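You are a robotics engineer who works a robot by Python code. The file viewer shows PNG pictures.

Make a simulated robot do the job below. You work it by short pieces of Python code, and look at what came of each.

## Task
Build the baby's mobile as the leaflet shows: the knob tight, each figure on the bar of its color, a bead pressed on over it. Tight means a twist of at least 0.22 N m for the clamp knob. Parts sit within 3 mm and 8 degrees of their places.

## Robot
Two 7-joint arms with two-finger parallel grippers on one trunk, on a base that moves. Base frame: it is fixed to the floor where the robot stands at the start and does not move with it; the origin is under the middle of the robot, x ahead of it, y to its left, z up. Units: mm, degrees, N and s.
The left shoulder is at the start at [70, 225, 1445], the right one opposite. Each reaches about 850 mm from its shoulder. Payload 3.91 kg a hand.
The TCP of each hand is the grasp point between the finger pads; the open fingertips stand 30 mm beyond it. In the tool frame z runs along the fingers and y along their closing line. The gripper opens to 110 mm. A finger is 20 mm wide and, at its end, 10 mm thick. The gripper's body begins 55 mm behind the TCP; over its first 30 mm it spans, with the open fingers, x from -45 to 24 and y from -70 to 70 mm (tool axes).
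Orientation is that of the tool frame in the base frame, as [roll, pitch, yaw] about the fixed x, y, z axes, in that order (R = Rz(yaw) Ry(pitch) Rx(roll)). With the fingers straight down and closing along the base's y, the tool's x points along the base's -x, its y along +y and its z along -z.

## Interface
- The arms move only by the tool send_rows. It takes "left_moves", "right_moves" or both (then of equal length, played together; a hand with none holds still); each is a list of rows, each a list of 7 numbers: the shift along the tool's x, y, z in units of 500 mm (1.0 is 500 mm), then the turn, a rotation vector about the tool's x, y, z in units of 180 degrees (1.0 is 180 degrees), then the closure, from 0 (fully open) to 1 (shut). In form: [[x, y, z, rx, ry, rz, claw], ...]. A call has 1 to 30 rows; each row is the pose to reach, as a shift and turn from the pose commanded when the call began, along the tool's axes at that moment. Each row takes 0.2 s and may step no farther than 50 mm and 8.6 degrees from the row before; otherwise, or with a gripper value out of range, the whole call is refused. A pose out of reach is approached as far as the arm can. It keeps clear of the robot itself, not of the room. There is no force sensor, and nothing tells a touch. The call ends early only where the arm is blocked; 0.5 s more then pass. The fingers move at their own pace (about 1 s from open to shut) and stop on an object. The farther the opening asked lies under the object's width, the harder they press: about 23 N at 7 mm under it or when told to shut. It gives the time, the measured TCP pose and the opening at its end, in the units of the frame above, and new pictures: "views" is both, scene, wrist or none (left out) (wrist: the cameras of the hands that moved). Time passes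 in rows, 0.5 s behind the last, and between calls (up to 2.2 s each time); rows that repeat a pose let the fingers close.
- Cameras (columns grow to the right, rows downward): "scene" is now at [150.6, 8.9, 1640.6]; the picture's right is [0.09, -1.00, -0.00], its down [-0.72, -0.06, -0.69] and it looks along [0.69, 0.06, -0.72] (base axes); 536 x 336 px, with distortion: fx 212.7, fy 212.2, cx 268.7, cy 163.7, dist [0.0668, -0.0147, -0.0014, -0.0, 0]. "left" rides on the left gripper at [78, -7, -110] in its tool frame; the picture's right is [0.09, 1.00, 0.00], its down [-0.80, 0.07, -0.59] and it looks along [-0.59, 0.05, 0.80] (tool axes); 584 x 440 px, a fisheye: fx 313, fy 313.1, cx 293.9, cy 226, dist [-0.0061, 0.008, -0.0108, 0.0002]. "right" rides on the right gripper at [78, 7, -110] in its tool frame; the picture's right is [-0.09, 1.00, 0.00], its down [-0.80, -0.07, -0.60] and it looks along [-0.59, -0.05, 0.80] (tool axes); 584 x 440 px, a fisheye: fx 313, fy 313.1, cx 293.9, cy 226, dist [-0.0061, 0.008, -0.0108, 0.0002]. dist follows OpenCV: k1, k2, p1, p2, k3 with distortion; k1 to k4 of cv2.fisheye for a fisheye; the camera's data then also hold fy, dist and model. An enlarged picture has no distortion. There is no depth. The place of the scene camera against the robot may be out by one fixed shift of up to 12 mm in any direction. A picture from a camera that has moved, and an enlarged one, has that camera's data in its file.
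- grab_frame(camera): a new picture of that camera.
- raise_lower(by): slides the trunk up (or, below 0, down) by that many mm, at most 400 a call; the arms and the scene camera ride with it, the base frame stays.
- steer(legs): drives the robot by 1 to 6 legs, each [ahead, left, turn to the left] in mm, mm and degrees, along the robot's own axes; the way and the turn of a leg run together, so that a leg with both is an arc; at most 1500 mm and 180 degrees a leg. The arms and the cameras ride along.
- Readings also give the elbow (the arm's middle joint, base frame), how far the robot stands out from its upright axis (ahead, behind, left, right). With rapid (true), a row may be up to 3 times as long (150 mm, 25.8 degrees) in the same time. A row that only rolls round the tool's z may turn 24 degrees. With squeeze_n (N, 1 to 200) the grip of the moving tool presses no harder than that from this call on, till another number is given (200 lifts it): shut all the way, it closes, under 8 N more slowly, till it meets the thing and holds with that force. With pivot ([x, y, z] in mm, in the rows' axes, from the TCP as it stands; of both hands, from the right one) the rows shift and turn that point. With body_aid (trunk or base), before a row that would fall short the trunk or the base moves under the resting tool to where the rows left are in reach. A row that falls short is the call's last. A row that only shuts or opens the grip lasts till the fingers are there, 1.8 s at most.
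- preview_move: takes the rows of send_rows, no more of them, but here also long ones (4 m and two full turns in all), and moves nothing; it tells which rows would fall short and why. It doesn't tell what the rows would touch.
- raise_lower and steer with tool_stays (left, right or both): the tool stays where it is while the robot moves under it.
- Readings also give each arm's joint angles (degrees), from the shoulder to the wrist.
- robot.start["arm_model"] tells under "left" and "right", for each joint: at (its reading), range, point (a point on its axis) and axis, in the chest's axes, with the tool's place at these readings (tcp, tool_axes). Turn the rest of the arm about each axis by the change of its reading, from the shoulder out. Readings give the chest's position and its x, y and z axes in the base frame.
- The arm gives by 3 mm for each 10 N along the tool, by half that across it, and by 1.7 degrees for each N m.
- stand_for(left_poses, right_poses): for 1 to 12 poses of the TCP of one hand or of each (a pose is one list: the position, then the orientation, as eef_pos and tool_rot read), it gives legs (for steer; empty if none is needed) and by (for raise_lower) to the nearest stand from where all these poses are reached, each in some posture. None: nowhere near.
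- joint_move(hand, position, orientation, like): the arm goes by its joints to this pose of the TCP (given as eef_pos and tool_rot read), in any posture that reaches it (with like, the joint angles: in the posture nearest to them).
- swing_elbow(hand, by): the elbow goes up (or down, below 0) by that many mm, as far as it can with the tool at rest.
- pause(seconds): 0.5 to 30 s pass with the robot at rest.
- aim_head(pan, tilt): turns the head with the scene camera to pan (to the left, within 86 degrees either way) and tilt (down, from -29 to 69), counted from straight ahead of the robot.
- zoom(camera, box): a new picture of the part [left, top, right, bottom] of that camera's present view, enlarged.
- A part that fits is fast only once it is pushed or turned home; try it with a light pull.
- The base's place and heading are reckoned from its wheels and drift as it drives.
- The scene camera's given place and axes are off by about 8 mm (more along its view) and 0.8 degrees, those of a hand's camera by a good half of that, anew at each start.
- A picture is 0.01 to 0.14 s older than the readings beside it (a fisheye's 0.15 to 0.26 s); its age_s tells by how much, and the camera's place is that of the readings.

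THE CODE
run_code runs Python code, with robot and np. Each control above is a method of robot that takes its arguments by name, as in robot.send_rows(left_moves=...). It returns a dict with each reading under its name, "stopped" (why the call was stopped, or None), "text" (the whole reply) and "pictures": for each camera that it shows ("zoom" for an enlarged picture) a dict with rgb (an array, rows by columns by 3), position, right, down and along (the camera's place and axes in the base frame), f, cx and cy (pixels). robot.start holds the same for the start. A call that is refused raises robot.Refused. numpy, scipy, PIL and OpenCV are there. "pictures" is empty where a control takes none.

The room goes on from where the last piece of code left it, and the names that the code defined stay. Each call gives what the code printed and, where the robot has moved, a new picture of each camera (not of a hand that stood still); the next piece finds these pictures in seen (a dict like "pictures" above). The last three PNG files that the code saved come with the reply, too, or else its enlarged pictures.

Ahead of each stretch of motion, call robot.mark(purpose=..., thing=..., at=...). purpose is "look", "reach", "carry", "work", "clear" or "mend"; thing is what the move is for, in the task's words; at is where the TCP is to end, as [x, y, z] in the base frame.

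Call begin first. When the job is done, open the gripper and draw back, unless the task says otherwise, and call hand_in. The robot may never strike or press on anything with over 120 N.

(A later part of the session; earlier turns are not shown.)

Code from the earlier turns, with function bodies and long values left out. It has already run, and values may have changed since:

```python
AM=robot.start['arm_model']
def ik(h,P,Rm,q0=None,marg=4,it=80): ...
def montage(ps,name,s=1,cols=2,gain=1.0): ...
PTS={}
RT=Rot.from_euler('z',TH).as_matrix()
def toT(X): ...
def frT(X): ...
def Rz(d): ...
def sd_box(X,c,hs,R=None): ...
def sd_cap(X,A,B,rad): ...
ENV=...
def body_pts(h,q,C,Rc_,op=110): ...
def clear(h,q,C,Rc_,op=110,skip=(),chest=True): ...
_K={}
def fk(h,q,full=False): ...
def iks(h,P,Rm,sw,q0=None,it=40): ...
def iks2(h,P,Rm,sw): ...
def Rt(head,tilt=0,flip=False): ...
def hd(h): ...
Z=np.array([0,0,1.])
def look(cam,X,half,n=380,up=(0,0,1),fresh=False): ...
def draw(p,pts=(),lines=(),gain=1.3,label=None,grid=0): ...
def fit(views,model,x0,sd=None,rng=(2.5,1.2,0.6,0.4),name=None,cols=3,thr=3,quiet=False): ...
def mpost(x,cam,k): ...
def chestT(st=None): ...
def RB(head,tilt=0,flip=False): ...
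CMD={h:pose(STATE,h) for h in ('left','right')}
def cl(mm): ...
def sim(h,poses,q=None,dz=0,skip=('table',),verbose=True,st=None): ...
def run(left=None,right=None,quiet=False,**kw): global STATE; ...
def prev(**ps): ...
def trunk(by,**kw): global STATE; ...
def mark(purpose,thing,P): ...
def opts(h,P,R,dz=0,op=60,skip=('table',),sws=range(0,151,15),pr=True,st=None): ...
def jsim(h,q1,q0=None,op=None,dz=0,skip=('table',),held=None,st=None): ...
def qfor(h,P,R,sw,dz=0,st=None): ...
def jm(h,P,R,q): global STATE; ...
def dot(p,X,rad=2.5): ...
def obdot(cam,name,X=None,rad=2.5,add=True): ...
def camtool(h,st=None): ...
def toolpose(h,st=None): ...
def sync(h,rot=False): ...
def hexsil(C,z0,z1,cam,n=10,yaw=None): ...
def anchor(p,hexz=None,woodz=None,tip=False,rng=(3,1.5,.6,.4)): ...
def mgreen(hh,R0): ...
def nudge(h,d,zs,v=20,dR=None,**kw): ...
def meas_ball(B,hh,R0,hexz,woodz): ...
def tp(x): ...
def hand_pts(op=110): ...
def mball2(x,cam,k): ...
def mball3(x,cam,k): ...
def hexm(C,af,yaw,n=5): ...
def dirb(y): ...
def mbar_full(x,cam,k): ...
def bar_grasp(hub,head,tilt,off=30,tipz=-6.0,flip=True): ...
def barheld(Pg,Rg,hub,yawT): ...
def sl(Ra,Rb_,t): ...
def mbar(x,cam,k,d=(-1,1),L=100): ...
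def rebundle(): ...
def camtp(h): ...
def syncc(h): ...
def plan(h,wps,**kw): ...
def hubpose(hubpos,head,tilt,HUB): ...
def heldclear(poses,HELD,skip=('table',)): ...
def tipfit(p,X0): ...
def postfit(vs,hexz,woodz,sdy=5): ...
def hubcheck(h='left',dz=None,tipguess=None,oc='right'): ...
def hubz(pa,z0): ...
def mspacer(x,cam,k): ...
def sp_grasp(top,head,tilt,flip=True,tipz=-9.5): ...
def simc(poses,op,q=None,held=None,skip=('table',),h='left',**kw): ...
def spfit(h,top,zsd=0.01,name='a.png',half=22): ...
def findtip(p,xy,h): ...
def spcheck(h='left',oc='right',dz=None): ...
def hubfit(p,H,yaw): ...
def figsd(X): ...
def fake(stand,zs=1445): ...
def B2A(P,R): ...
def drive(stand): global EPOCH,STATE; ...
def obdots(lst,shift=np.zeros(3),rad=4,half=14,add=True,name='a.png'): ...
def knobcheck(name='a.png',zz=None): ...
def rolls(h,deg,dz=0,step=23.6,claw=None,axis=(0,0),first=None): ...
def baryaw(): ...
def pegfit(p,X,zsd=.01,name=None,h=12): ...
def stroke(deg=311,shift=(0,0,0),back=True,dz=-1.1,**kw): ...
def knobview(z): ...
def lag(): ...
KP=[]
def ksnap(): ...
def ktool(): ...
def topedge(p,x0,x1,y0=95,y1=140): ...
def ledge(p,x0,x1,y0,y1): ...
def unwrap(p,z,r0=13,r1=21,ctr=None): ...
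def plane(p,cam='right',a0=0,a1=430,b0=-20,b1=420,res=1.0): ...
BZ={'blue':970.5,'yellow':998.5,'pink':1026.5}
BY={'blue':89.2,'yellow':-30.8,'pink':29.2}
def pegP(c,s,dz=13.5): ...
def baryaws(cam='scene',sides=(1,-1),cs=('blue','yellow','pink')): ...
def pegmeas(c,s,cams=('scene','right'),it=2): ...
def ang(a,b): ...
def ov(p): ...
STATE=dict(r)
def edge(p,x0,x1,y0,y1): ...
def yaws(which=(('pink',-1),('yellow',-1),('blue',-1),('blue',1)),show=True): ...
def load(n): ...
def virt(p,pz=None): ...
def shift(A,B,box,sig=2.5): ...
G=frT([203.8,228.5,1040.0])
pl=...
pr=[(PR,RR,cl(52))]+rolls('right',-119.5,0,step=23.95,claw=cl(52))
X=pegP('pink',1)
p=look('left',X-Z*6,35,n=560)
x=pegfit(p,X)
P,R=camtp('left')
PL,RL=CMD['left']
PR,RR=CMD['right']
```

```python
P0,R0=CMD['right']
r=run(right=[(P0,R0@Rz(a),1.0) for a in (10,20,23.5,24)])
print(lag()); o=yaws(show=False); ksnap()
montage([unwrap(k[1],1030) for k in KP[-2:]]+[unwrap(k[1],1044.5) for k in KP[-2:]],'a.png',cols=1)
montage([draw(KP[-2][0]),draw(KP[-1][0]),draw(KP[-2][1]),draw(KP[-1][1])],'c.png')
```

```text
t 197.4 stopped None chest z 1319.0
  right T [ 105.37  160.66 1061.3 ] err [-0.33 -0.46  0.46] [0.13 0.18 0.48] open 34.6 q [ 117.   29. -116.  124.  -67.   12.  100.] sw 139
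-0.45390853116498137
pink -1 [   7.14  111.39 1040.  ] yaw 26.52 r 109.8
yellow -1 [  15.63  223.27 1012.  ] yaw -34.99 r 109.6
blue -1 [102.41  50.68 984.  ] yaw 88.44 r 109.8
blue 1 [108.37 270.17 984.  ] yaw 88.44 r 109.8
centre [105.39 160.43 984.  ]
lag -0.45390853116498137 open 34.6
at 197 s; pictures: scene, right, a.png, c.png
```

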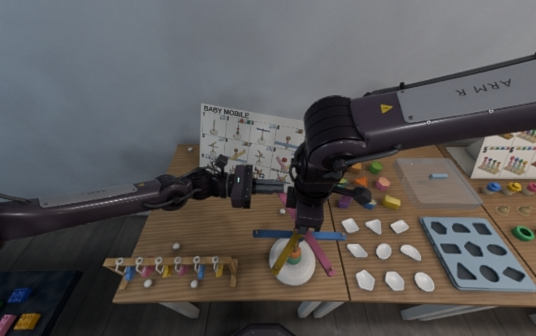

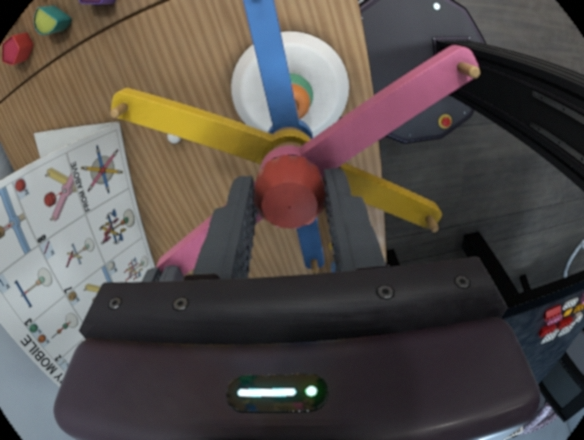

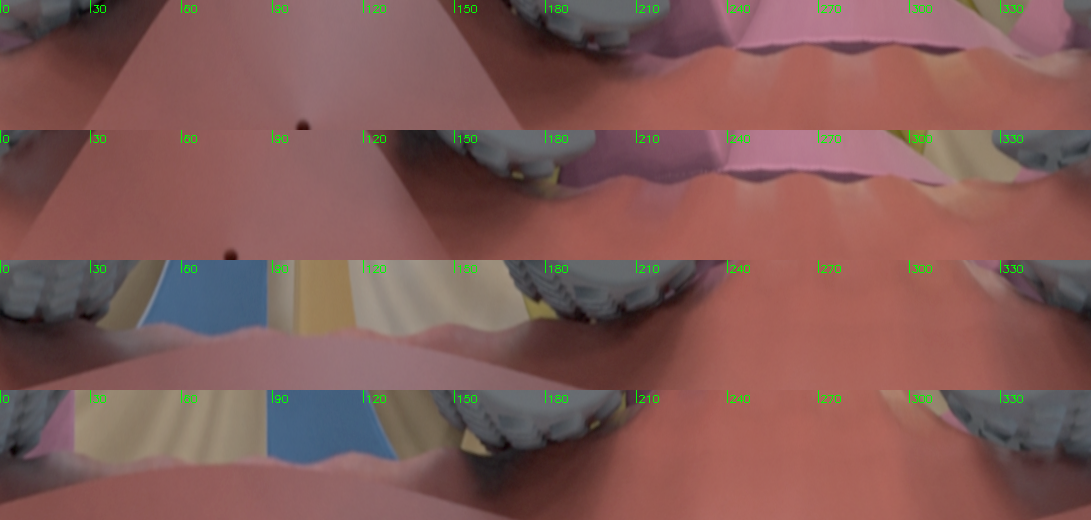

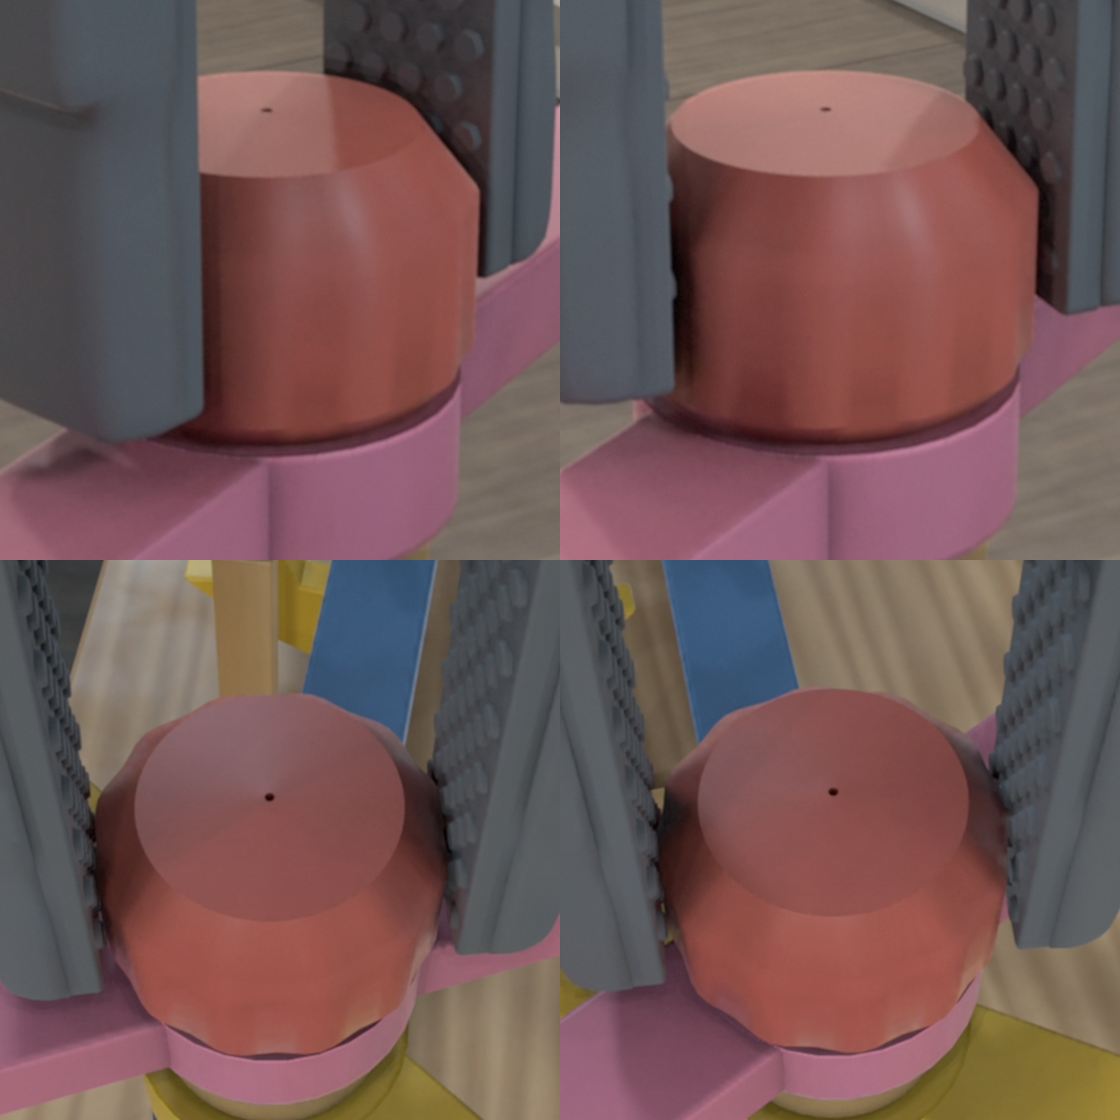

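```python
ims=[draw(look('scene',frT([60,b,860]),75,n=600),[PTS['rp1'],PTS['rp2'],PTS['rp3'],PTS['rp4'],PTS['rp5']]) for b in (410,560)]
ims+=[draw(look('scene',PTS['leaf1']+Z*0,120,n=600)),draw(look('scene',frT([440,260,830]),120,n=600))]
montage(ims,'a.png')
print(hand_pts(30)); print(AM['left']['point'], AM['left']['tcp'])
p_,R_,pts,axs=fk('left',STATE['left_joint angles'],True); print(np.linalg.norm(pts[3]-pts[1]),np.linalg.norm(pts[5]-pts[3]),np.linalg.norm(p_-pts[5]),np.linalg.norm(p_-pts[4]))
```

```text
[[ -18.    -55.    -61.      6.  ]
 [ -18.    -55.    -80.      6.  ]
 [ -18.    -55.    -99.      6.  ]
 [ -18.    -41.25  -61.      6.  ]
 [ -18.    -41.25  -80.      6.  ]
 [ -18.    -41.25  -99.      6.  ]
 [ -18.    -27.5   -61.      6.  ]
 [ -18.    -27.5   -80.      6.  ]
 [ -18.    -27.5   -99.      6.  ]
 [ -18.    -13.75  -61.      6.  ]
 [ -18.    -13.75  -80.      6.  ]
 [ -18.    -13.75  -99.      6.  ]
 [ -18.      0.    -61.      6.  ]
 [ -18.      0.    -80.      6.  ]
 [ -18.      0.    -99.      6.  ]
 [ -18.     13.75  -61.      6.  ]
 [ -18.     13.75  -80.      6.  ]
 [ -18.     13.75  -99.      6.  ]
 [ -18.     27.5   -61.      6.  ]
 [ -18.     27.5   -80.      6.  ]
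 [ -18.     27.5   -99.      6.  ]
 [ -18.     41.25  -61.      6.  ]
 [ -18.     41.25  -80.      6.  ]
 [ -18.     41.25  -99.      6.  ]
 [ -18.     55.    -61.      6.  ]
 [ -18.     55.    -80.      6.  ]
 [ -18.     55.    -99.      6.  ]
 [   0.    -55.    -61.      6.  ]
 [   0.    -55.    -80.      6.  ]
 [   0.    -55.    -99.      6.  ]
 [   0.    -41.25  -61.      6.  ]
 [   0.    -41.25  -80.      6.  ]
 [   0.    -41.25  -99.      6.  ]
 [   0.    -27.5   -61.      6.  ]
 [   0.    -27.5   -80.      6.  ]
 [   0.    -27.5   -99.      6.  ]
 [   0.    -13.75  -61.      6.  ]
 [   0.    -13.75  -80.      6.  ]
 [   0.    -13.75  -99.      6.  ]
 [   0.      0.    -61.      6.  ]
 [   0.      0.    -80.      6.  ]
 [   0.      0.    -99.      6.  ]
 [   0.     13.75  -61.      6.  ]
 [   0.     13.75  -80.      6.  ]
 [   0.     13.75  -99.      6.  ]
 [   0.     27.5   -61.      6.  ]
 [   0.     27.5   -80.      6.  ]
 [   0.     27.5   -99.      6.  ]
 [   0.     41.25  -61.      6.  ]
 [   0.     41.25  -80.      6.  ]
 [   0.     41.25  -99.      6.  ]
 [   0.     55.    -61.      6.  ]
 [   0.     55.    -80.      6.  ]
 [   0.     55.    -99.      6.  ]
 [  18.    -55.    -61.      6.  ]
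 [  18.    -55.    -80.      6.  ]
 [  18.    -55.    -99.      6.  ]
 [  18.    -41.25  -61.      6.  ]
 [  18.    -41.25  -80.      6.  ]
 [  18.    -41.25  -99.      6.  ]
 [  18.    -27.5   -61.      6.  ]
 [  18.    -27.5   -80.      6.  ]
 [  18.    -27.5   -99.      6.  ]
 [  18.    -13.75  -61.      6.  ]
 [  18.    -13.75  -80.      6.  ]
 [  18.    -13.75  -99.      6.  ]
 [  18.      0.    -61.      6.  ]
 [  18.      0.    -80.      6.  ]
 [  18.      0.    -99.      6.  ]
 [  18.     13.75  -61.      6.  ]
 [  18.     13.75  -80.      6.  ]
 [  18.     13.75  -99.      6.  ]
 [  18.     27.5   -61.      6.  ]
 [  18.     27.5   -80.      6.  ]
 [  18.     27.5   -99.      6.  ]
 [  18.     41.25  -61.      6.  ]
 [  18.     41.25  -80.      6.  ]
 [  18.     41.25  -99.      6.  ]
 [  18.     55.    -61.      6.  ]
 [  18.     55.    -80.      6.  ]
 [  18.     55.    -99.      6.  ]
 [ -39.    -17.    -62.      6.  ]
 [ -39.    -17.    -80.      6.  ]
 [ -39.    -17.    -97.      6.  ]
 [ -39.      0.    -62.      6.  ]
 [ -39.      0.    -80.      6.  ]
 [ -39.      0.    -97.      6.  ]
 [ -39.     17.    -62.      6.  ]
 [ -39.     17.    -80.      6.  ]
 [ -39.     17.    -97.      6.  ]
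 [  -5.    -20.     25.      5.  ]
 [  -5.    -20.     15.      5.  ]
 [  -5.    -20.      5.      5.  ]
 [  -3.    -23.    -10.      8.  ]
 [  -3.    -23.    -25.      8.  ]
 [  -3.    -23.    -40.      8.  ]
 [  -3.    -23.    -52.      8.  ]
 [   5.    -20.     25.      5.  ]
 [   5.    -20.     15.      5.  ]
 [   5.    -20.      5.      5.  ]
 [   3.    -23.    -10.      8.  ]
 [   3.    -23.    -25.      8.  ]
 [   3.    -23.    -40.      8.  ]
 [   3.    -23.    -52.      8.  ]
 [  -5.     20.     25.      5.  ]
 [  -5.     20.     15.      5.  ]
 [  -5.     20.      5.      5.  ]
 [  -3.     23.    -10.      8.  ]
 [  -3.     23.    -25.      8.  ]
 [  -3.     23.    -40.      8.  ]
 [  -3.     23.    -52.      8.  ]
 [   5.     20.     25.      5.  ]
 [   5.     20.     15.      5.  ]
 [   5.     20.      5.      5.  ]
 [   3.     23.    -10.      8.  ]
 [   3.     23.    -25.      8.  ]
 [   3.     23.    -40.      8.  ]
 [   3.     23.    -52.      8.  ]
 [   0.      0.   -120.     37.  ]
 [   0.      0.   -150.     36.  ]
 [  88.      0.   -124.     24.  ]
 [  60.      0.   -132.     18.  ]]
[[65.6, 154.7, 0.4], [65.6, 224.7, 0.4], [85.7, 226.2, -87.3], [152.0, 231.6, -287.5], [436.4, 258.8, -287.5], [511.2, 260.6, -282.2], [511.5, 260.6, -337.2]] [512.1, 260.7, -472.2]
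300.66464139069393 360.12226671518937 190.00217747195464 251.34068054278254
at 197 s; pictures: a.png
```

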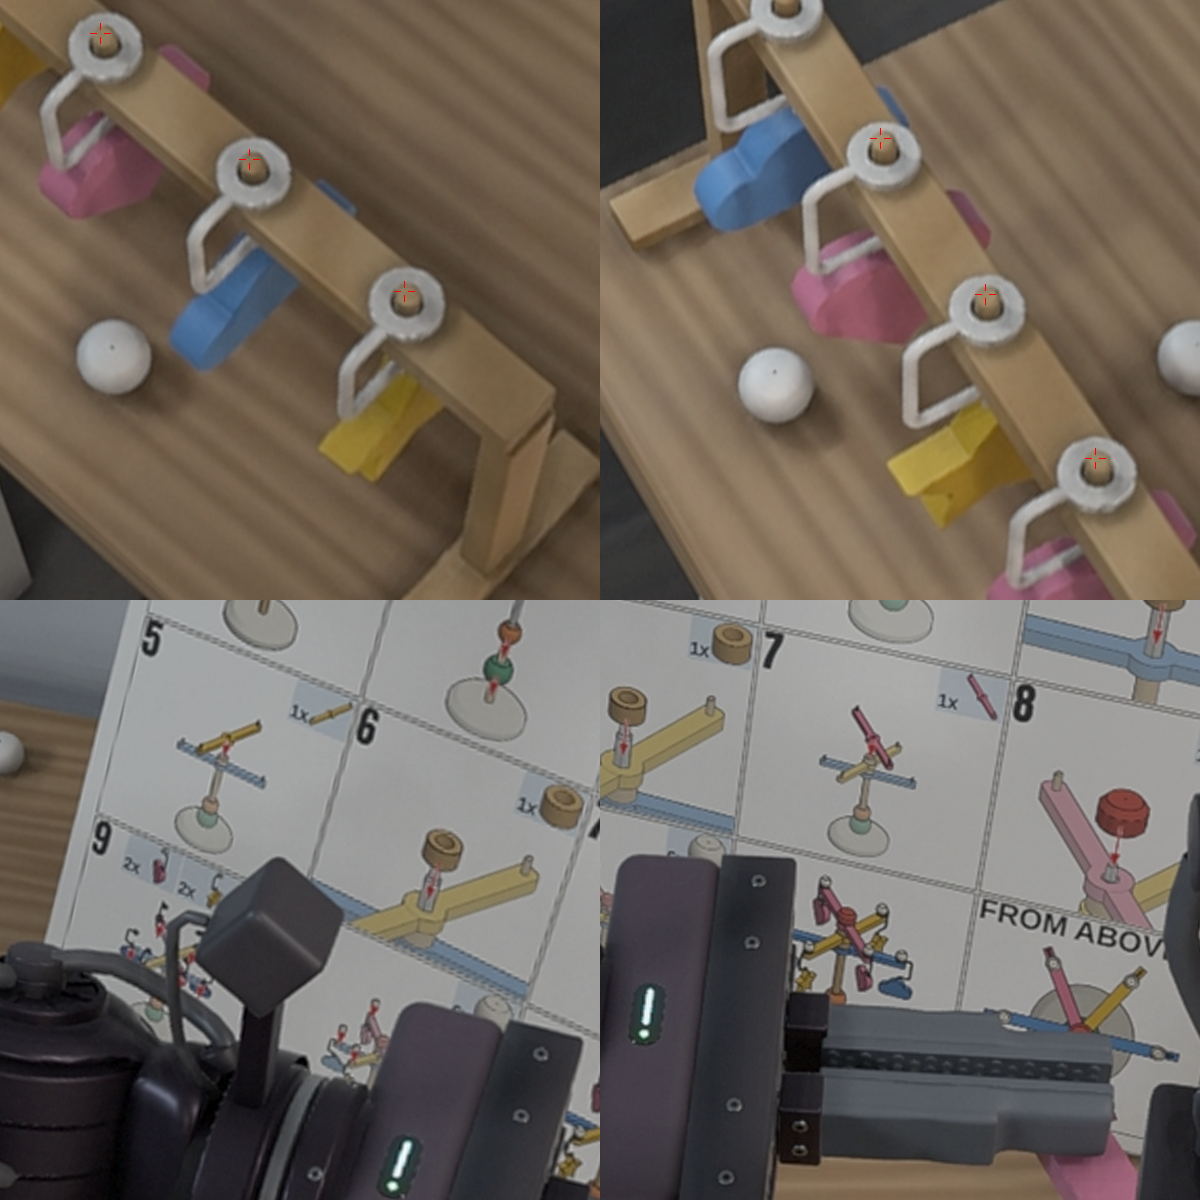

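```python
CEN=np.array([105.5,160.6,0.]); BY.update(blue=88.6,yellow=-34.8,pink=26.6); BZ.update(blue=970.4,yellow=998.2,pink=1026.0)
def pegT(c,s,dz=0): return CEN+Z*(BZ[c]+dz)+s*110*hd(BY[c])
def pegP(c,s,dz=13.5): return frT(pegT(c,s,dz))
def outw(c,s): return BY[c]+(0 if s>0 else 180)
def barenv(c):
    R=Rz(BY[c]); e=hd(BY[c])*110; z=BZ[c]; C0=CEN.copy()
    return lambda X:np.minimum(sd_box(X,C0+Z*(z-6),[118,9,6],R),np.minimum(sd_cap(X,C0+e+Z*z,C0+e+Z*(z+10.5),3),sd_cap(X,C0-e+Z*z,C0-e+Z*(z+10.5),3)))
for c in BZ: ENV[c]=barenv(c)
ENV['knob']=lambda X:np.maximum(np.hypot(X[:,0]-105.5,X[:,1]-160.6)-18,np.abs(X[:,2]-1010)-40)
def vpath(wps,v=45,w=15):
    "wps in T: (P,hx,claw,speed) for a vertical hand; first one is the start. returns rows (P,R,claw) in the base frame"
    Ps=np.array([x[0] for x in wps],float); H=np.array([x[1] for x in wps],float); cs=[x[2] for x in wps]
    dur=[max(np.linalg.norm(Ps[i+1]-Ps[i])/(wps[i+1][3] if len(wps[i+1])>3 else v),abs(H[i+1]-H[i])/w,0.3) for i in range(len(wps)-1)]
    T=np.r_[0,np.cumsum(dur)]; N=int(np.ceil(T[-1]+1)); tt=np.linspace(-.5,T[-1]+.5,N+1)[1:]; ks=np.linspace(-.5,.5,9); out=[]
    for t in tt:
        ts=np.clip(t+ks,0,T[-1]); P=np.array([np.interp(ts,T,Ps[:,j]).mean() for j in range(3)]); h_=np.interp(ts,T,H).mean()
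        i=min(np.searchsorted(T,t),len(T)-1); out.append((frT(P),RB(h_,0,True),cs[i]))
    out[-1]=(frT(Ps[-1]),RB(H[-1],0,True),cs[-1]); return out
WX=27.5
def route(c,s,b,hx):
    "via points from the front of the rack to the approach point outside the peg"
    ph=outw(c,s); zt=BZ[c]+29; A=CEN+hd(ph)*(110+WX+45)+Z*zt
    S=np.array([-12,b-10,990.])
    via={('yellow',-1):[], ('blue',1):[[10,min(b,420)-10,1035]], ('pink',1):[[150,390,1065],[265,290,1060]],
         ('pink',-1):[[-75,300,1060],[-100,170,1060]], ('blue',-1):[[20,300,1165],[90,40,1165],[100,-25,1090]], ('yellow',1):[[60,310,1165],[220,110,1165],[262,52,1110]]}[c,s]
    pts=[S]+[np.array(x,float) for x in via]+[A]; L=np.r_[0,np.cumsum([np.linalg.norm(pts[i+1]-pts[i]) for i in range(len(pts)-1)])]
    return [(p,hx*l/L[-1]) for p,l in zip(pts,L)]
def figpath(c,s,b,hx):
    ph=outw(c,s); G=np.array([40,b,900.]); Q=pegT(c,s,12)+hd(ph)*WX; rt=route(c,s,b,hx)
    w=[(G,0,1),(G+Z*14,0,1,14),(G+[-50,0,16],0,1,35)]+[(p,h_,1) for p,h_ in rt]+[(Q+Z*17,hx,1,25),(Q,hx,1,10)]
    return vpath(w)
def backpath(c,s,hx,b):
    ph=outw(c,s); Q=pegT(c,s,12)+hd(ph)*WX; G=np.array([40,b,900.]); o=cl(26)
    mid=[] if (c,s) in (('yellow',-1),('blue',1),('pink',1)) else [(np.array([90,190,1105.]),hx*0.6,o)]
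    return vpath([(Q,hx,o),(Q+Z*50+hd(ph)*8,hx,o,30)]+([(Q+Z*(1100-Q[2]),hx*0.95,o)] if mid else [])+mid+[(G+[0,-15,110],0,o),(G+Z*45,0,o),(G,0,o,25)],w=22)
def qsim(h,poses,q,st,op=20,skip=('table',),cl_=True):
    C,Rc_=chestT(st); rg=_K[h][7]; mm=999; em=0; wc=(999,); dq=0
    for k,(P,R,c) in enumerate(poses):
        q1,e=ik(h,(toT(P)-C)@Rc_,Rc_.T@RT.T@R,q,marg=2,it=25); dq=max(dq,np.abs(q1-q)[:6].max()); q=q1; em=max(em,e); mm=min(mm,np.min(np.minimum(q-rg[:,0],rg[:,1]-q)))
        if cl_ and k%2==0: wc=min(wc,clear(h,q,C,Rc_,op,skip)[0])
        if e>30: break
    return q,round(em),round(mm),wc,round(dq)
JOBS=[('pink',-1,483.5,[26.6]),('blue',-1,433.5,[88.6]),('yellow',1,383.5,[145.2,-214.8]),('pink',1,583.5,[206.6,-153.4]),('blue',1,633.5,[268.6,-91.4]),('yellow',-1,533.5,[-34.8])]
import time
def test(stand,zs,sw,h='left',jobs=JOBS):
    st=fake(stand,zs); C,Rc_=chestT(st); res=[]
    for c,s,b,hxs in jobs:
        G=frT([40,b,900]); q0,e,m=iks2(h,(toT(G)-C)@Rc_,Rc_.T@RT.T@RB(0,0,True),sw)
        if e>1 or m<2: res.append(f'{c}{s}: nograsp'); continue
        best=None
        for hx in hxs:
            q,em,mm,wc,dq=qsim(h,figpath(c,s,b,hx),q0,st,skip=('table','figs','beam',c))
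            if best is None or (em,-mm)<(best[1],-best[2]): best=(hx,em,mm,wc,dq)
        res.append(f'{c}{s}: hx{best[0]:.0f} e{best[1]} m{best[2]} c{best[3][0]}{best[3][1][:3]} dq{best[4]}')
    print(stand,zs,sw,' | '.join(res))
t0=time.time()
for stand in [(-269,256,0.5),(-262,431,-43)]:
    for sw in (60,90,120,140): test(stand,1444,sw)
print(time.time()-t0)
```

```text
(-269, 256, 0.5) 1444 60 pink-1: hx27 e6 m2 c-30che dq25 | blue-1: hx89 e44 m2 c58up1 dq28 | yellow1: hx-215 e31 m2 c14up1 dq29 | pink1: hx-153 e0 m2 c58up2 dq26 | blue1: hx-91 e0 m2 c14up2 dq29 | yellow-1: hx-35 e0 m2 c25che dq25
(-269, 256, 0.5) 1444 90 pink-1: hx27 e6 m2 c-30che dq18 | blue-1: hx89 e44 m2 c58up1 dq20 | yellow1: hx-215 e31 m2 c14up1 dq22 | pink1: hx-153 e0 m2 c58up2 dq19 | blue1: hx-91 e0 m2 c14up2 dq20 | yellow-1: hx-35 e0 m2 c25che dq16
(-269, 256, 0.5) 1444 120 pink-1: hx27 e6 m2 c-30che dq10 | blue-1: hx89 e44 m2 c58up1 dq14 | yellow1: hx-215 e31 m2 c14up1 dq22 | pink1: hx-153 e0 m7 c58up2 dq11 | blue1: hx-91 e0 m3 c14up2 dq10 | yellow-1: hx-35 e0 m12 c25che dq11
(-269, 256, 0.5) 1444 140 pink-1: nograsp | blue-1: hx89 e44 m2 c58up1 dq15 | yellow1: hx-215 e31 m2 c14up1 dq26 | pink1: nograsp | blue1: nograsp | yellow-1: nograsp
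(-262, 431, -43) 1444 60 pink-1: hx27 e0 m2 c-11che dq63 | blue-1: hx89 e17 m2 c19che dq54 | yellow1: hx145 e11 m2 c14up1 dq43 | pink1: hx-153 e0 m2 c58up2 dq32 | blue1: nograsp | yellow-1: hx-35 e1 m2 c-27che dq34
(-262, 431, -43) 1444 90 pink-1: hx27 e0 m2 c-11che dq23 | blue-1: hx89 e17 m2 c19che dq26 | yellow1: hx145 e11 m2 c13up1 dq43 | pink1: hx-153 e0 m2 c58up2 dq32 | blue1: nograsp | yellow-1: hx-35 e0 m2 c5che dq37
(-262, 431, -43) 1444 120 pink-1: hx27 e0 m2 c-12che dq13 | blue-1: hx89 e17 m2 c19che dq24 | yellow1: hx145 e11 m2 c14up1 dq43 | pink1: nograsp | blue1: nograsp | yellow-1: nograsp
(-262, 431, -43) 1444 140 pink-1: nograsp | blue-1: nograsp | yellow1: nograsp | pink1: nograsp | blue1: nograsp | yellow-1: nograsp
4.505393981933594
at 197 s; pictures: none, as the robot has not moved
```

```python
def feas(h,P,R,st,sws=(30,60,80,100,120,135,150),op=20,skip=('table','figs','beam','blue','yellow','pink')):
    C,Rc_=chestT(st); out=[]
    for sw in sws:
        q,e,m=iks2(h,(P-C)@Rc_,Rc_.T@RT.T@R,sw)
        if e<1 and m>0:
            c=clear(h,q,C,Rc_,op,skip)[0]
            out.append(f'{sw}:m{m:.0f},j7={q[6]:.0f}'+(f',{c[1][:3]}{c[0]}' if c[0]<20 else ''))
    return ' '.join(out)
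for stand in [(-269,256,0.5),(-350,200,0),(-340,330,-25)]:
    st=fake(stand,1444); print('STAND',stand)
    for b in (383.5,633.5): print('  rack',b,feas('left',np.array([40,b,900.]),RB(0,0,True),st))
    for c,s,b,hx in JOBS:
        ph=outw(c,s); print('  ',c,s,feas('left',pegT(c,s,25)+hd(ph)*40,RB(hx[0],0,True),st))
```

```text
STAND (-269, 256, 0.5)
  rack 383.5 30:m19,j7=-93,up114 60:m11,j7=-62,up114 80:m16,j7=-49,up114 100:m24,j7=-38,up114 120:m27,j7=-26,up114 135:m12,j7=-17,up114
  rack 633.5 30:m10,j7=-114,up214 60:m19,j7=-96,up214 80:m28,j7=-85,up214 100:m39,j7=-73,up214 120:m6,j7=-60,up214
   pink -1 30:m8,j7=-79,che-22 135:m2,j7=44
   blue -1 
   yellow 1 
   pink 1 150:m1,j7=-171
   blue 1 30:m11,j7=81 100:m2,j7=-115 120:m16,j7=-107 135:m25,j7=-100 150:m12,j7=-92
   yellow -1 30:m7,j7=-165,che-14 60:m2,j7=159,che-4 120:m5,j7=-23 135:m16,j7=-19 150:m20,j7=-13
STAND (-350, 200, 0)
  rack 383.5 30:m11,j7=-96,up114 60:m10,j7=-73,up114 80:m16,j7=-61,up114 100:m24,j7=-50,up114 120:m28,j7=-38,up114 135:m11,j7=-28,up114
  rack 633.5 30:m11,j7=-122,up214 60:m16,j7=-104,up214 80:m24,j7=-93,up214 100:m34,j7=-80,up214 120:m15,j7=-66,up214
   pink -1 30:m7,j7=-105,che-3 120:m0,j7=29 135:m11,j7=34 150:m11,j7=41
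   blue -1 
   yellow 1 
   pink 1 30:m13,j7=104 60:m7,j7=123 80:m4,j7=129 100:m3,j7=136 120:m3,j7=143 135:m7,j7=152 150:m7,j7=165
   blue 1 100:m7,j7=-131 120:m19,j7=-122 135:m22,j7=-114 150:m7,j7=-105
   yellow -1 30:m10,j7=162 120:m11,j7=-40 135:m23,j7=-34 150:m14,j7=-28
STAND (-340, 330, -25)
  rack 383.5 30:m12,j7=-71,up114 60:m14,j7=-48,up114 80:m20,j7=-36,up114 100:m30,j7=-24,up114 120:m22,j7=-12,up114 135:m4,j7=-3,up114
  rack 633.5 30:m15,j7=-102,up214 60:m23,j7=-85,up214 80:m22,j7=-73,up214 100:m41,j7=-61,up214
   pink -1 30:m8,j7=-98,che15 120:m2,j7=43 135:m12,j7=49 150:m15,j7=56
   blue -1 30:m2,j7=-10 60:m3,j7=17 80:m2,j7=24 100:m1,j7=27
   yellow 1 30:m10,j7=37 60:m11,j7=52 80:m10,j7=54 100:m8,j7=55 120:m5,j7=56
   pink 1 135:m4,j7=-168 150:m8,j7=-157
   blue 1 30:m1,j7=70 100:m10,j7=-105 120:m24,j7=-96 135:m12,j7=-89
   yellow -1 120:m12,j7=-15 135:m24,j7=-10 150:m12,j7=-3
at 197 s; pictures: none, as the robot has not moved
```

```python
for stand,zs in [((-269,256,0.5),1444),((-269,256,0.5),1380),((-320,290,0),1444),((-300,300,8),1444)]:
    st=fake(stand,zs); print('STAND',stand,zs)
    for b in (383.5,483.5): print('  R rack',b,feas('right',np.array([40,b,900.]),RB(0,0,True),st))
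    for c,s,b,hx in JOBS[:3]:
        ph=outw(c,s); print('  R',c,s,feas('right',pegT(c,s,25)+hd(ph)*40,RB(hx[0],0,True),st))
    for b in (533.5,633.5): print('  L rack',b,feas('left',np.array([40,b,900.]),RB(0,0,True),st))
    for c,s,b,hx in JOBS[3:]:
        ph=outw(c,s); print('  L',c,s,feas('left',pegT(c,s,25)+hd(ph)*40,RB(hx[0],0,True),st))
```

```text
STAND (-269, 256, 0.5) 1444
  R rack 383.5 30:m15,j7=-127,che14 80:m15,j7=-41,up114 100:m14,j7=-28,up114 120:m10,j7=-16,up114 135:m7,j7=-7,up114 150:m1,j7=3,up114
  R rack 483.5 
  R pink -1 30:m6,j7=159,che-7 120:m7,j7=-31 135:m7,j7=-26
  R blue -1 80:m2,j7=-139 100:m17,j7=-132 120:m16,j7=-124
  R yellow 1 100:m4,j7=168
  L rack 533.5 30:m11,j7=-103 60:m17,j7=-82 80:m25,j7=-71 100:m35,j7=-59 120:m15,j7=-47
  L rack 633.5 30:m10,j7=-114,up214 60:m19,j7=-96,up214 80:m28,j7=-85,up214 100:m39,j7=-73,up214 120:m6,j7=-60,up214
  L pink 1 150:m1,j7=-171
  L blue 1 30:m11,j7=81 100:m2,j7=-115 120:m16,j7=-107 135:m25,j7=-100 150:m12,j7=-92
  L yellow -1 30:m7,j7=-165,che-14 60:m2,j7=159,che-4 120:m5,j7=-23 135:m16,j7=-19 150:m20,j7=-13
STAND (-269, 256, 0.5) 1380
  R rack 383.5 30:m16,j7=-120,che10 100:m2,j7=-15,up114 120:m10,j7=-6,up114 135:m9,j7=1,up114 150:m4,j7=10,up114
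  R rack 483.5 
  R pink -1 
  R blue -1 100:m9,j7=-125 120:m13,j7=-119
  R yellow 1 
  L rack 533.5 60:m0,j7=-67 80:m13,j7=-59 100:m26,j7=-51 120:m8,j7=-41
  L rack 633.5 60:m6,j7=-84,up214 80:m19,j7=-76,up214 100:m33,j7=-67,up214
  L pink 1 30:m1,j7=25 150:m3,j7=-169
  L blue 1 30:m3,j7=99 120:m9,j7=-101 135:m21,j7=-96 150:m16,j7=-89
  L yellow -1 30:m0,j7=-165,che-33 135:m10,j7=-12 150:m22,j7=-8
STAND (-320, 290, 0) 1444
  R rack 383.5 30:m16,j7=-120,up113 60:m18,j7=-64,up114 80:m15,j7=-48,up114 100:m16,j7=-35,up114 120:m15,j7=-23,up114 135:m11,j7=-14,up114 150:m7,j7=-3,up114
  R rack 483.5 
  R pink -1 30:m7,j7=140 100:m5,j7=-49 120:m14,j7=-43 135:m1,j7=-38
  R blue -1 80:m4,j7=-148 100:m17,j7=-141 120:m18,j7=-131
  R yellow 1 100:m7,j7=155 120:m7,j7=165
  L rack 533.5 30:m9,j7=-98 60:m13,j7=-78 80:m20,j7=-66 100:m29,j7=-55 120:m22,j7=-43 135:m3,j7=-33
  L rack 633.5 30:m9,j7=-109,up214 60:m16,j7=-91,up213 80:m24,j7=-80,up214 100:m34,j7=-68,up214 120:m14,j7=-55,up214
  L pink 1 30:m5,j7=100 60:m7,j7=123 80:m7,j7=129 100:m6,j7=134 120:m5,j7=137 135:m4,j7=140 150:m3,j7=142
  L blue 1 30:m6,j7=62 100:m2,j7=-121 120:m14,j7=-113 135:m24,j7=-106 150:m15,j7=-97
  L yellow -1 120:m5,j7=-31 135:m16,j7=-26 150:m18,j7=-19
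STAND (-300, 300, 8) 1444
  R rack 383.5 30:m23,j7=-103,up114 60:m13,j7=-49,up113 80:m11,j7=-35,up114 100:m15,j7=-23,up114 120:m22,j7=-12,up114 135:m21,j7=-2,up114 150:m13,j7=7,up114
  R rack 483.5 30:m9,j7=-116,che1 80:m10,j7=-45 100:m9,j7=-32 120:m6,j7=-20 135:m4,j7=-10
  R pink -1 30:m6,j7=133 100:m7,j7=-49
  R blue -1 80:m10,j7=-147 100:m24,j7=-139
  R yellow 1 80:m0,j7=156 100:m8,j7=164
  L rack 533.5 30:m11,j7=-102 60:m11,j7=-79 80:m17,j7=-68 100:m25,j7=-56 120:m27,j7=-44 135:m10,j7=-35
  L rack 633.5 30:m9,j7=-111,up214 60:m13,j7=-92,up213 80:m20,j7=-80,up214 100:m30,j7=-69,up214 120:m21,j7=-56,up214 135:m1,j7=-46,up214
  L pink 1 
  L blue 1 30:m10,j7=63 100:m0,j7=-125 120:m10,j7=-117 135:m20,j7=-110 150:m18,j7=-101
  L yellow -1 30:m7,j7=-165,che-7 120:m3,j7=-34 135:m13,j7=-29 150:m10,j7=-23
at 197 s; pictures: none, as the robot has not moved
```

```python
def RF(hx,lam):
    "tool x toward heading hx (the ring's side); lam>0: wrist leans outward, away from the ring"
    return RT@Rt(hx,lam,True)
print(RT.T@RF(0,30))
def marg(h,P,R,st,sws=(20,45,70,95,120,140)):
    C,Rc_=chestT(st); out=[]
    for sw in sws:
        q,e,m=iks2(h,(P-C)@Rc_,Rc_.T@RT.T@R,sw)
        if e<1 and m>0:
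            c=clear(h,q,C,Rc_,20,('table','figs','beam','blue','yellow','pink','up1','up2'))[0]
            out.append(f'{m:2.0f}' if c[0]>15 else ' c')
        else: out.append(' .')
    return ' '.join(out)
LAM=(-25,0,25,45,65)
def table(stand,zs,rows):
    st=fake(stand,zs); print('STAND',stand,zs,'   lam',LAM)
    for h,j in rows:
        if isinstance(j,float): P=np.array([40,j,900.]); hx=0; n=f'rack{j:.0f}'
        else: c,s=j; ph=outw(c,s); P=pegT(c,s,22)+hd(ph)*40; hx=ph+180; n=f'{c}{s:+d}'
        print(f' {h[0]} {n:9s}',' | '.join(marg(h,P,RF(hx,l),st) for l in LAM))
PEGS=[('pink',-1),('blue',-1),('yellow',1),('pink',1),('blue',1),('yellow',-1)]
rows=[('right',383.5),('right',483.5)]+[('right',p) for p in PEGS[:4]]+[('left',383.5),('left',633.5)]+[('left',p) for p in PEGS]
t0=time.time()
table((-269,256,0.5),1444,rows); table((-350,300,0),1444,rows); table((-262,431,-43),1444,rows[6:]); table((-330,330,-25),1444,rows[6:]); print(time.time()-t0)
```

```text
[[ 0.87  0.    0.5 ]
 [ 0.   -1.   -0.  ]
 [ 0.5   0.   -0.87]]
STAND (-269, 256, 0.5) 1444    lam (-25, 0, 25, 45, 65)
 r rack384    .  .  0  .  .  . |  c 16 15 14 10  5 |  c 19 26 19 10  2 |  c 15 17 18  9  . |  c  c  c  c  .  .
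 r rack484    .  .  .  .  .  . |  .  .  .  .  .  . |  .  c  c  .  .  . |  .  .  .  .  .  . |  .  .  .  .  .  .
 r pink-1     .  .  .  .  1 14 |  c  c  .  .  8  4 |  .  .  .  .  .  . |  .  .  4  5  .  . |  .  . 12 17  .  .
 r blue-1     c  c  .  .  .  c |  .  .  . 14 16  . |  .  . 10 21  .  . |  .  .  . 13  .  . |  .  .  0  8  1  .
 r yellow+1   .  5  .  .  1 11 |  5  .  .  4  .  . |  .  .  .  .  7  . |  .  .  .  .  .  . |  .  .  .  .  .  .
 r pink+1    24 19 18 25 37 17 | 10  .  .  .  8 22 |  .  .  .  .  .  . |  .  .  .  .  .  . |  .  .  .  .  .  .
 l rack384    2  .  .  0 16 13 | 34 11 13 21 27  8 |  1 28 35 35 16  2 |  1 17 26 20  0  . |  6 21  8  .  .  .
 l rack634    .  .  .  3 20  . |  9 14 23 36  6  . | 20 25 28 39  .  . | 10 19 24 44  5  . |  6 22 32 21  6  .
 l pink-1     .  .  .  . 15 12 |  c  c  .  .  .  0 |  .  .  c  .  .  . |  .  .  .  .  .  . |  .  .  .  .  .  .
 l blue-1     .  .  c  c  c  c |  .  .  .  .  .  . |  .  .  .  .  .  . |  .  .  .  .  .  . |  .  .  .  .  .  .
 l yellow+1   c 11 15 15 13  8 |  .  .  .  .  .  . |  .  .  .  .  .  . |  .  .  .  .  .  . |  .  .  .  .  .  .
 l pink+1     .  .  .  .  .  7 | 11  .  .  .  .  . |  .  .  4  4  .  . |  .  .  .  .  .  . |  .  .  .  .  .  .
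 l blue+1     .  c  .  .  .  . | 15  .  .  . 16 20 |  .  . 14 31 26  4 |  .  2 13 28 16  . |  .  .  4 23 11  .
 l yellow-1   .  .  .  .  .  8 |  c  .  .  .  5 21 |  c  .  c  c  c  c |  c  .  c  c  .  . |  1  .  7  6  .  .
STAND (-350, 300, 0) 1444    lam (-25, 0, 25, 45, 65)
 r rack384    1  .  2  1  0  . |  c 16 18 16 15 11 |  c 24 30 27 19 11 |  4 22 26 27 20  9 |  c 15 14 15  6  7
 r rack484    .  .  .  .  .  . |  .  .  .  .  .  . |  .  c 10  7  0  . |  .  c  c  8  1  . |  .  .  .  .  .  .
 r pink-1     .  .  .  .  . 11 |  7  .  .  3 18  . |  9 11 10  9  .  . | 10 10 10 10  .  . |  1  8 16 20  .  .
 r blue-1     c  c  .  .  c  c |  .  .  . 13 20  . |  .  .  1 13  7  . |  .  .  .  5  5  . |  .  .  .  4  4  .
 r yellow+1  33 31 16 15  0  . |  0  .  .  5 15  0 | 15 10  6  .  .  . |  .  .  .  .  .  . |  .  .  .  .  .  .
 r pink+1    24 23 23 29 36 15 | 15  2  .  0  5 16 |  .  .  .  .  .  . |  .  .  .  .  .  . |  .  .  .  .  .  .
 l rack384    .  .  .  .  6 20 | 27 11 11 17 28 14 |  2 37 47 48 26  9 |  1 20 38 33 12  3 |  6 22 15  7  1  .
 l rack634    .  .  .  . 11 11 | 10 11 18 29 18  . | 23 44 45 44  4  . | 12 31 46 47  3  . |  9 28 41 25 10  .
 l pink-1     .  .  .  .  4  3 |  .  .  .  .  .  . |  .  .  .  .  .  . |  .  .  .  .  .  . |  .  .  .  .  .  .
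 l blue-1     .  .  .  .  .  . |  .  .  .  .  .  . |  .  .  .  .  .  . |  .  .  .  .  .  . |  .  .  .  .  .  .
 l yellow+1   .  .  .  .  .  . |  .  .  .  .  .  . |  .  .  .  .  .  . |  .  .  .  .  .  . |  .  .  .  .  .  .
 l pink+1     . 11 12  9  6  3 |  1  3  3  3  2  . |  .  .  .  .  .  . |  .  .  .  .  .  . |  .  .  .  .  .  .
 l blue+1     .  c  .  .  .  . | 16  .  .  1 13 25 |  .  2 13 26 34 11 |  .  . 12 28 24  1 |  .  .  2 26 17  .
 l yellow-1   .  .  .  .  .  . |  c  5  .  .  6 20 |  c 31 26 23 29 23 |  c  c 25 28 16  8 |  .  . 14 21  2  .
STAND (-262, 431, -43) 1444    lam (-25, 0, 25, 45, 65)
 l rack384    .  .  8 25 20  . | 33 20 21 29 20  0 | 15 11 33 21 12 10 |  2  .  . 16  .  . |  .  .  .  .  .  .
 l rack634    .  . 15 19  4  . |  5  .  .  .  .  . |  .  .  . 27 11  . |  .  3  6  .  . 11 |  8  .  .  .  .  .
 l pink-1     .  .  . 13 31 24 |  c  .  .  .  3 16 |  .  0  .  .  .  . |  .  .  .  .  .  . |  .  .  .  .  .  .
 l blue-1     c  c  c  c  c  c |  5  8  8  7  5  3 |  .  .  .  .  .  . |  .  .  .  .  .  . |  .  .  .  .  .  .
 l yellow+1  21 33 29 25 24 10 | 16 18 11  8  7 11 |  .  .  .  .  .  . |  .  .  .  .  .  . |  .  .  .  .  .  .
 l pink+1     4  9  .  .  . 10 |  2  .  .  1 18 10 |  .  .  .  . 14  . |  .  .  .  1  9  . |  .  .  .  .  9  .
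 l blue+1     .  .  .  .  .  c | 14  .  .  7 25  5 | 13 24 25 24  3  . |  3 16 26 26  .  . |  .  7 22 35  .  .
 l yellow-1   .  .  .  . 11 21 |  c  6  .  . 10 23 |  .  3  c  .  .  4 |  c  .  .  c  c  . |  .  .  .  .  2  .
STAND (-330, 330, -25) 1444    lam (-25, 0, 25, 45, 65)
 l rack384    .  .  . 11 28  2 | 20 12 17 27 21  . | 14 35 34 34 18  2 | 12 20 10  7  3  9 | 18  4  .  .  6  .
 l rack634    .  .  . 15 16  . | 13 21 20 26  .  . | 14  6  2  6  .  . |  9  5  8 29 19  . | 12 13 19  3  .  .
 l pink-1     .  .  .  6 24 25 |  c  1  .  .  2 16 |  .  1  .  .  .  . |  .  .  .  .  .  . |  .  .  .  .  .  .
 l blue-1     c  c  c  c  c  c |  0  3  3  1  .  . |  .  .  .  .  .  . |  .  .  .  .  .  . |  .  .  .  .  .  .
 l yellow+1  16 26 32 31 31 25 |  9 11 11 10  6  . |  .  .  .  .  .  . |  .  .  .  .  .  . |  .  .  .  .  .  .
 l pink+1     .  .  .  .  4 14 |  .  .  .  .  .  9 |  .  .  .  .  .  . |  6  .  .  .  .  . |  .  .  .  .  .  .
 l blue+1     .  .  .  .  .  c | 11  .  .  7 24  7 |  .  9 25 37 10  . |  0 11 24 39  .  . |  .  0 17 36  1  .
 l yellow-1   .  .  .  .  2 20 |  c  3  .  . 12 21 |  c  . 22 11 18 18 |  c  .  c  c  .  c |  .  1  3  .  .  7
40.504024505615234
at 197 s; pictures: none, as the robot has not moved
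```

```python
def smarg(h,P,R,st,sws,cache={}):
    C,Rc_=chestT(st); out=[]
    for sw in sws:
        q0=np.array([110,20,-130,90,-30,20,0.]); p,R_,pts,axs=fk(h,q0,True); Rm=Rc_.T@RT.T@R; x=R_.T@Rm[:,0]; q0[6]+=np.degrees(np.arctan2(x[1],x[0]))*np.sign(axs[6]@R_[:,2])
        q,e,m=iks(h,(P-C)@Rc_,Rm,sw,q0); q[6]=(q[6]+180)%360-180; rg=_K[h][7]; m=np.min(np.minimum(q-rg[:,0],rg[:,1]-q))
        if e<1 and m>0: 
            X,rad,lab=body_pts(h,q,C,Rc_,20); Y=(X-C)@Rc_; d=sd_box(Y,[20,0,-90],[90,100,110])-50-rad; d[[l=='upper' for l in lab]]=999
            out.append(min(m,d.min()-5))
        else: out.append(-1)
    return max(out)
res=[]; t0=time.time(); SW=(100,115,130,143)
for a in (-230,-270,-310):
  for b in (330,380,430):
    for ph_ in (-55,-43,-31):
        if np.hypot(a-36,b-624)<335: continue
        st=fake((a,b,ph_),1444)
        rk={(bb,l):smarg('left',np.array([40,bb,900.]),RF(0,l),st,SW) for bb in (383.5,483.5,583.5,633.5) for l in (-15,0,20)}
        pk={(p,l):smarg('left',pegT(*p,22)+hd(outw(*p))*45,RF(outw(*p)+180,l),st,SW) for p in PEGS for l in (-15,0,20)}
        res.append(((a,b,ph_),rk,pk))
        print((a,b,ph_),'rack',[[int(rk[bb,l]) for l in (-15,0,20)] for bb in (383.5,483.5,583.5,633.5)],'pegs',[[int(pk[p,l]) for l in (-15,0,20)] for p in PEGS])
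print(time.time()-t0,PEGS)
```

```text
(-230, 330, -55) rack [[26, 22, 19], [-1, 23, -1], [-1, 9, 15], [-1, -1, 22]] pegs [[24, 24, -1], [34, 24, 6], [17, 15, 17], [14, 18, 10], [15, 12, -1], [13, -1, -1]]
(-230, 330, -43) rack [[29, 24, 23], [27, 22, 26], [-1, -1, 31], [-1, -1, 30]] pegs [[31, 20, -1], [29, 23, -1], [18, 16, 8], [15, 21, 14], [14, 18, 13], [19, 0, -1]]
(-230, 330, -31) rack [[30, 29, 27], [30, 24, 25], [14, 7, 28], [-1, -1, 2]] pegs [[25, 12, -1], [25, 9, -1], [20, 22, 5], [15, 22, 15], [12, 22, 18], [19, 12, -1]]
(-230, 380, -55) rack [[27, 24, 26], [25, 22, 24], [-1, 7, -1], [-1, 9, 15]] pegs [[29, 24, -1], [32, 21, -1], [16, 16, 15], [10, 14, 13], [11, 16, 8], [19, 15, -1]]
(-230, 380, -43) rack [[32, 28, 29], [27, 22, 21], [28, 24, 27], [-1, -1, 31]] pegs [[28, 18, -1], [29, 15, -1], [19, 18, 4], [14, 17, 16], [16, 23, 16], [23, 19, -1]]
(-230, 380, -31) rack [[28, 29, 32], [32, 26, 23], [31, 24, 25], [14, 7, 28]] pegs [[19, 6, -1], [15, -1, -1], [23, 12, 2], [18, 21, 17], [16, 20, 23], [23, 23, -1]]
(-270, 330, -55) rack [[29, 23, 24], [-1, 25, 27], [-1, -1, 30], [-1, -1, 23]] pegs [[26, 20, 1], [35, 26, 5], [21, 21, 12], [11, 15, 5], [16, 15, -1], [14, 9, -1]]
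(-270, 330, -43) rack [[33, 27, 25], [31, 25, 25], [-1, -1, 6], [-1, -1, -1]] pegs [[30, 23, -1], [30, 23, 2], [24, 22, -1], [12, 18, 9], [11, 21, 17], [20, 15, -1]]
(-270, 330, -31) rack [[28, 32, 28], [35, 27, 25], [10, -1, 21], [-1, -1, -1]] pegs [[26, 16, -1], [26, 10, -1], [26, 20, 4], [14, 18, 11], [13, 23, 23], [19, 18, -1]]
(-270, 380, -55) rack [[30, 25, 25], [11, 23, 25], [-1, -1, 31], [-1, -1, 30]] pegs [[25, 23, 0], [33, 22, 2], [18, 17, -1], [13, 15, 8], [13, 20, -1], [18, 15, -1]]
(-270, 380, -43) rack [[34, 30, 29], [31, 25, 24], [21, 19, 26], [-1, -1, 6]] pegs [[30, 20, -1], [31, 16, 1], [22, 21, 3], [17, 18, 10], [17, 25, 20], [24, 20, 3]]
(-270, 380, -31) rack [[29, 29, 34], [32, 29, 25], [35, 27, 26], [10, -1, 21]] pegs [[22, 10, -1], [16, -1, -1], [24, 11, -1], [19, 17, 10], [15, 19, 28], [22, 22, 11]]
(-270, 430, -55) rack [[34, 29, 30], [29, 23, 24], [-1, 25, 27], [-1, -1, 31]] pegs [[30, 24, -1], [31, 24, 6], [20, 21, -1], [11, 22, 13], [12, 19, 18], [21, 23, 11]]
(-270, 430, -43) rack [[30, 31, 25], [33, 27, 25], [31, 25, 25], [21, 19, 26]] pegs [[27, 16, -1], [23, 5, -1], [24, 12, -1], [13, 20, 13], [14, 22, 25], [21, 20, 13]]
(-270, 430, -31) rack [[31, 30, 23], [28, 32, 28], [35, 27, 25], [35, 27, 26]] pegs [[13, 3, -1], [0, -1, -1], [13, 1, -1], [15, 20, 14], [16, 25, 33], [24, 23, 14]]
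(-310, 330, -55) rack [[33, 26, 24], [-1, -1, 27], [-1, -1, 9], [-1, -1, -1]] pegs [[28, 20, 4], [34, 25, 3], [23, 21, 15], [9, 10, -1], [12, 20, -1], [17, 10, -1]]
(-310, 330, -43) rack [[36, 30, 26], [35, 0, 26], [-1, -1, -1], [-1, -1, -1]] pegs [[28, 24, -1], [31, 22, 9], [26, 21, 3], [13, 12, 3], [10, 22, 22], [17, 16, 2]]
(-310, 330, -31) rack [[26, 34, 30], [32, 31, 27], [36, -1, 9], [13, -1, -1]] pegs [[27, 20, -1], [26, 9, -1], [28, 10, -1], [16, 11, 4], [14, 24, 29], [19, 21, 16]]
(-310, 380, -55) rack [[34, 28, 26], [8, 3, 25], [-1, -1, 11], [-1, -1, 9]] pegs [[26, 19, 2], [35, 22, 8], [22, 21, -1], [16, 11, 4], [15, 24, -1], [20, 17, 10]]
(-310, 380, -43) rack [[32, 33, 30], [35, 28, 25], [10, -1, 26], [-1, -1, -1]] pegs [[31, 22, -1], [31, 16, 2], [24, 21, 4], [19, 12, 6], [16, 23, 25], [23, 23, 15]]
(-310, 380, -31) rack [[30, 29, 36], [29, 33, 28], [34, 31, 27], [36, -1, 9]] pegs [[23, 13, -1], [14, -1, -1], [22, 8, -1], [19, 14, 9], [14, 20, 33], [20, 20, 20]]
(-310, 430, -55) rack [[37, 31, 30], [33, 26, 24], [-1, -1, 27], [-1, -1, 11]] pegs [[27, 23, 0], [32, 23, 5], [25, 18, -1], [12, 19, 12], [11, 21, 23], [18, 19, 13]]
(-310, 430, -43) rack [[28, 31, 32], [36, 30, 26], [35, 0, 26], [10, -1, 26]] pegs [[27, 19, -1], [23, 6, -1], [26, 8, -1], [15, 19, 14], [15, 24, 30], [21, 20, 19]]
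(-310, 430, -31) rack [[30, 31, 28], [26, 34, 30], [32, 31, 27], [34, 31, 27]] pegs [[15, 5, -1], [-1, -1, -1], [9, -1, -1], [16, 13, 7], [17, 24, 37], [24, 24, 20]]
31.94579005241394 [('pink', -1), ('blue', -1), ('yellow', 1), ('pink', 1), ('blue', 1), ('yellow', -1)]
at 197 s; pictures: none, as the robot has not moved
```

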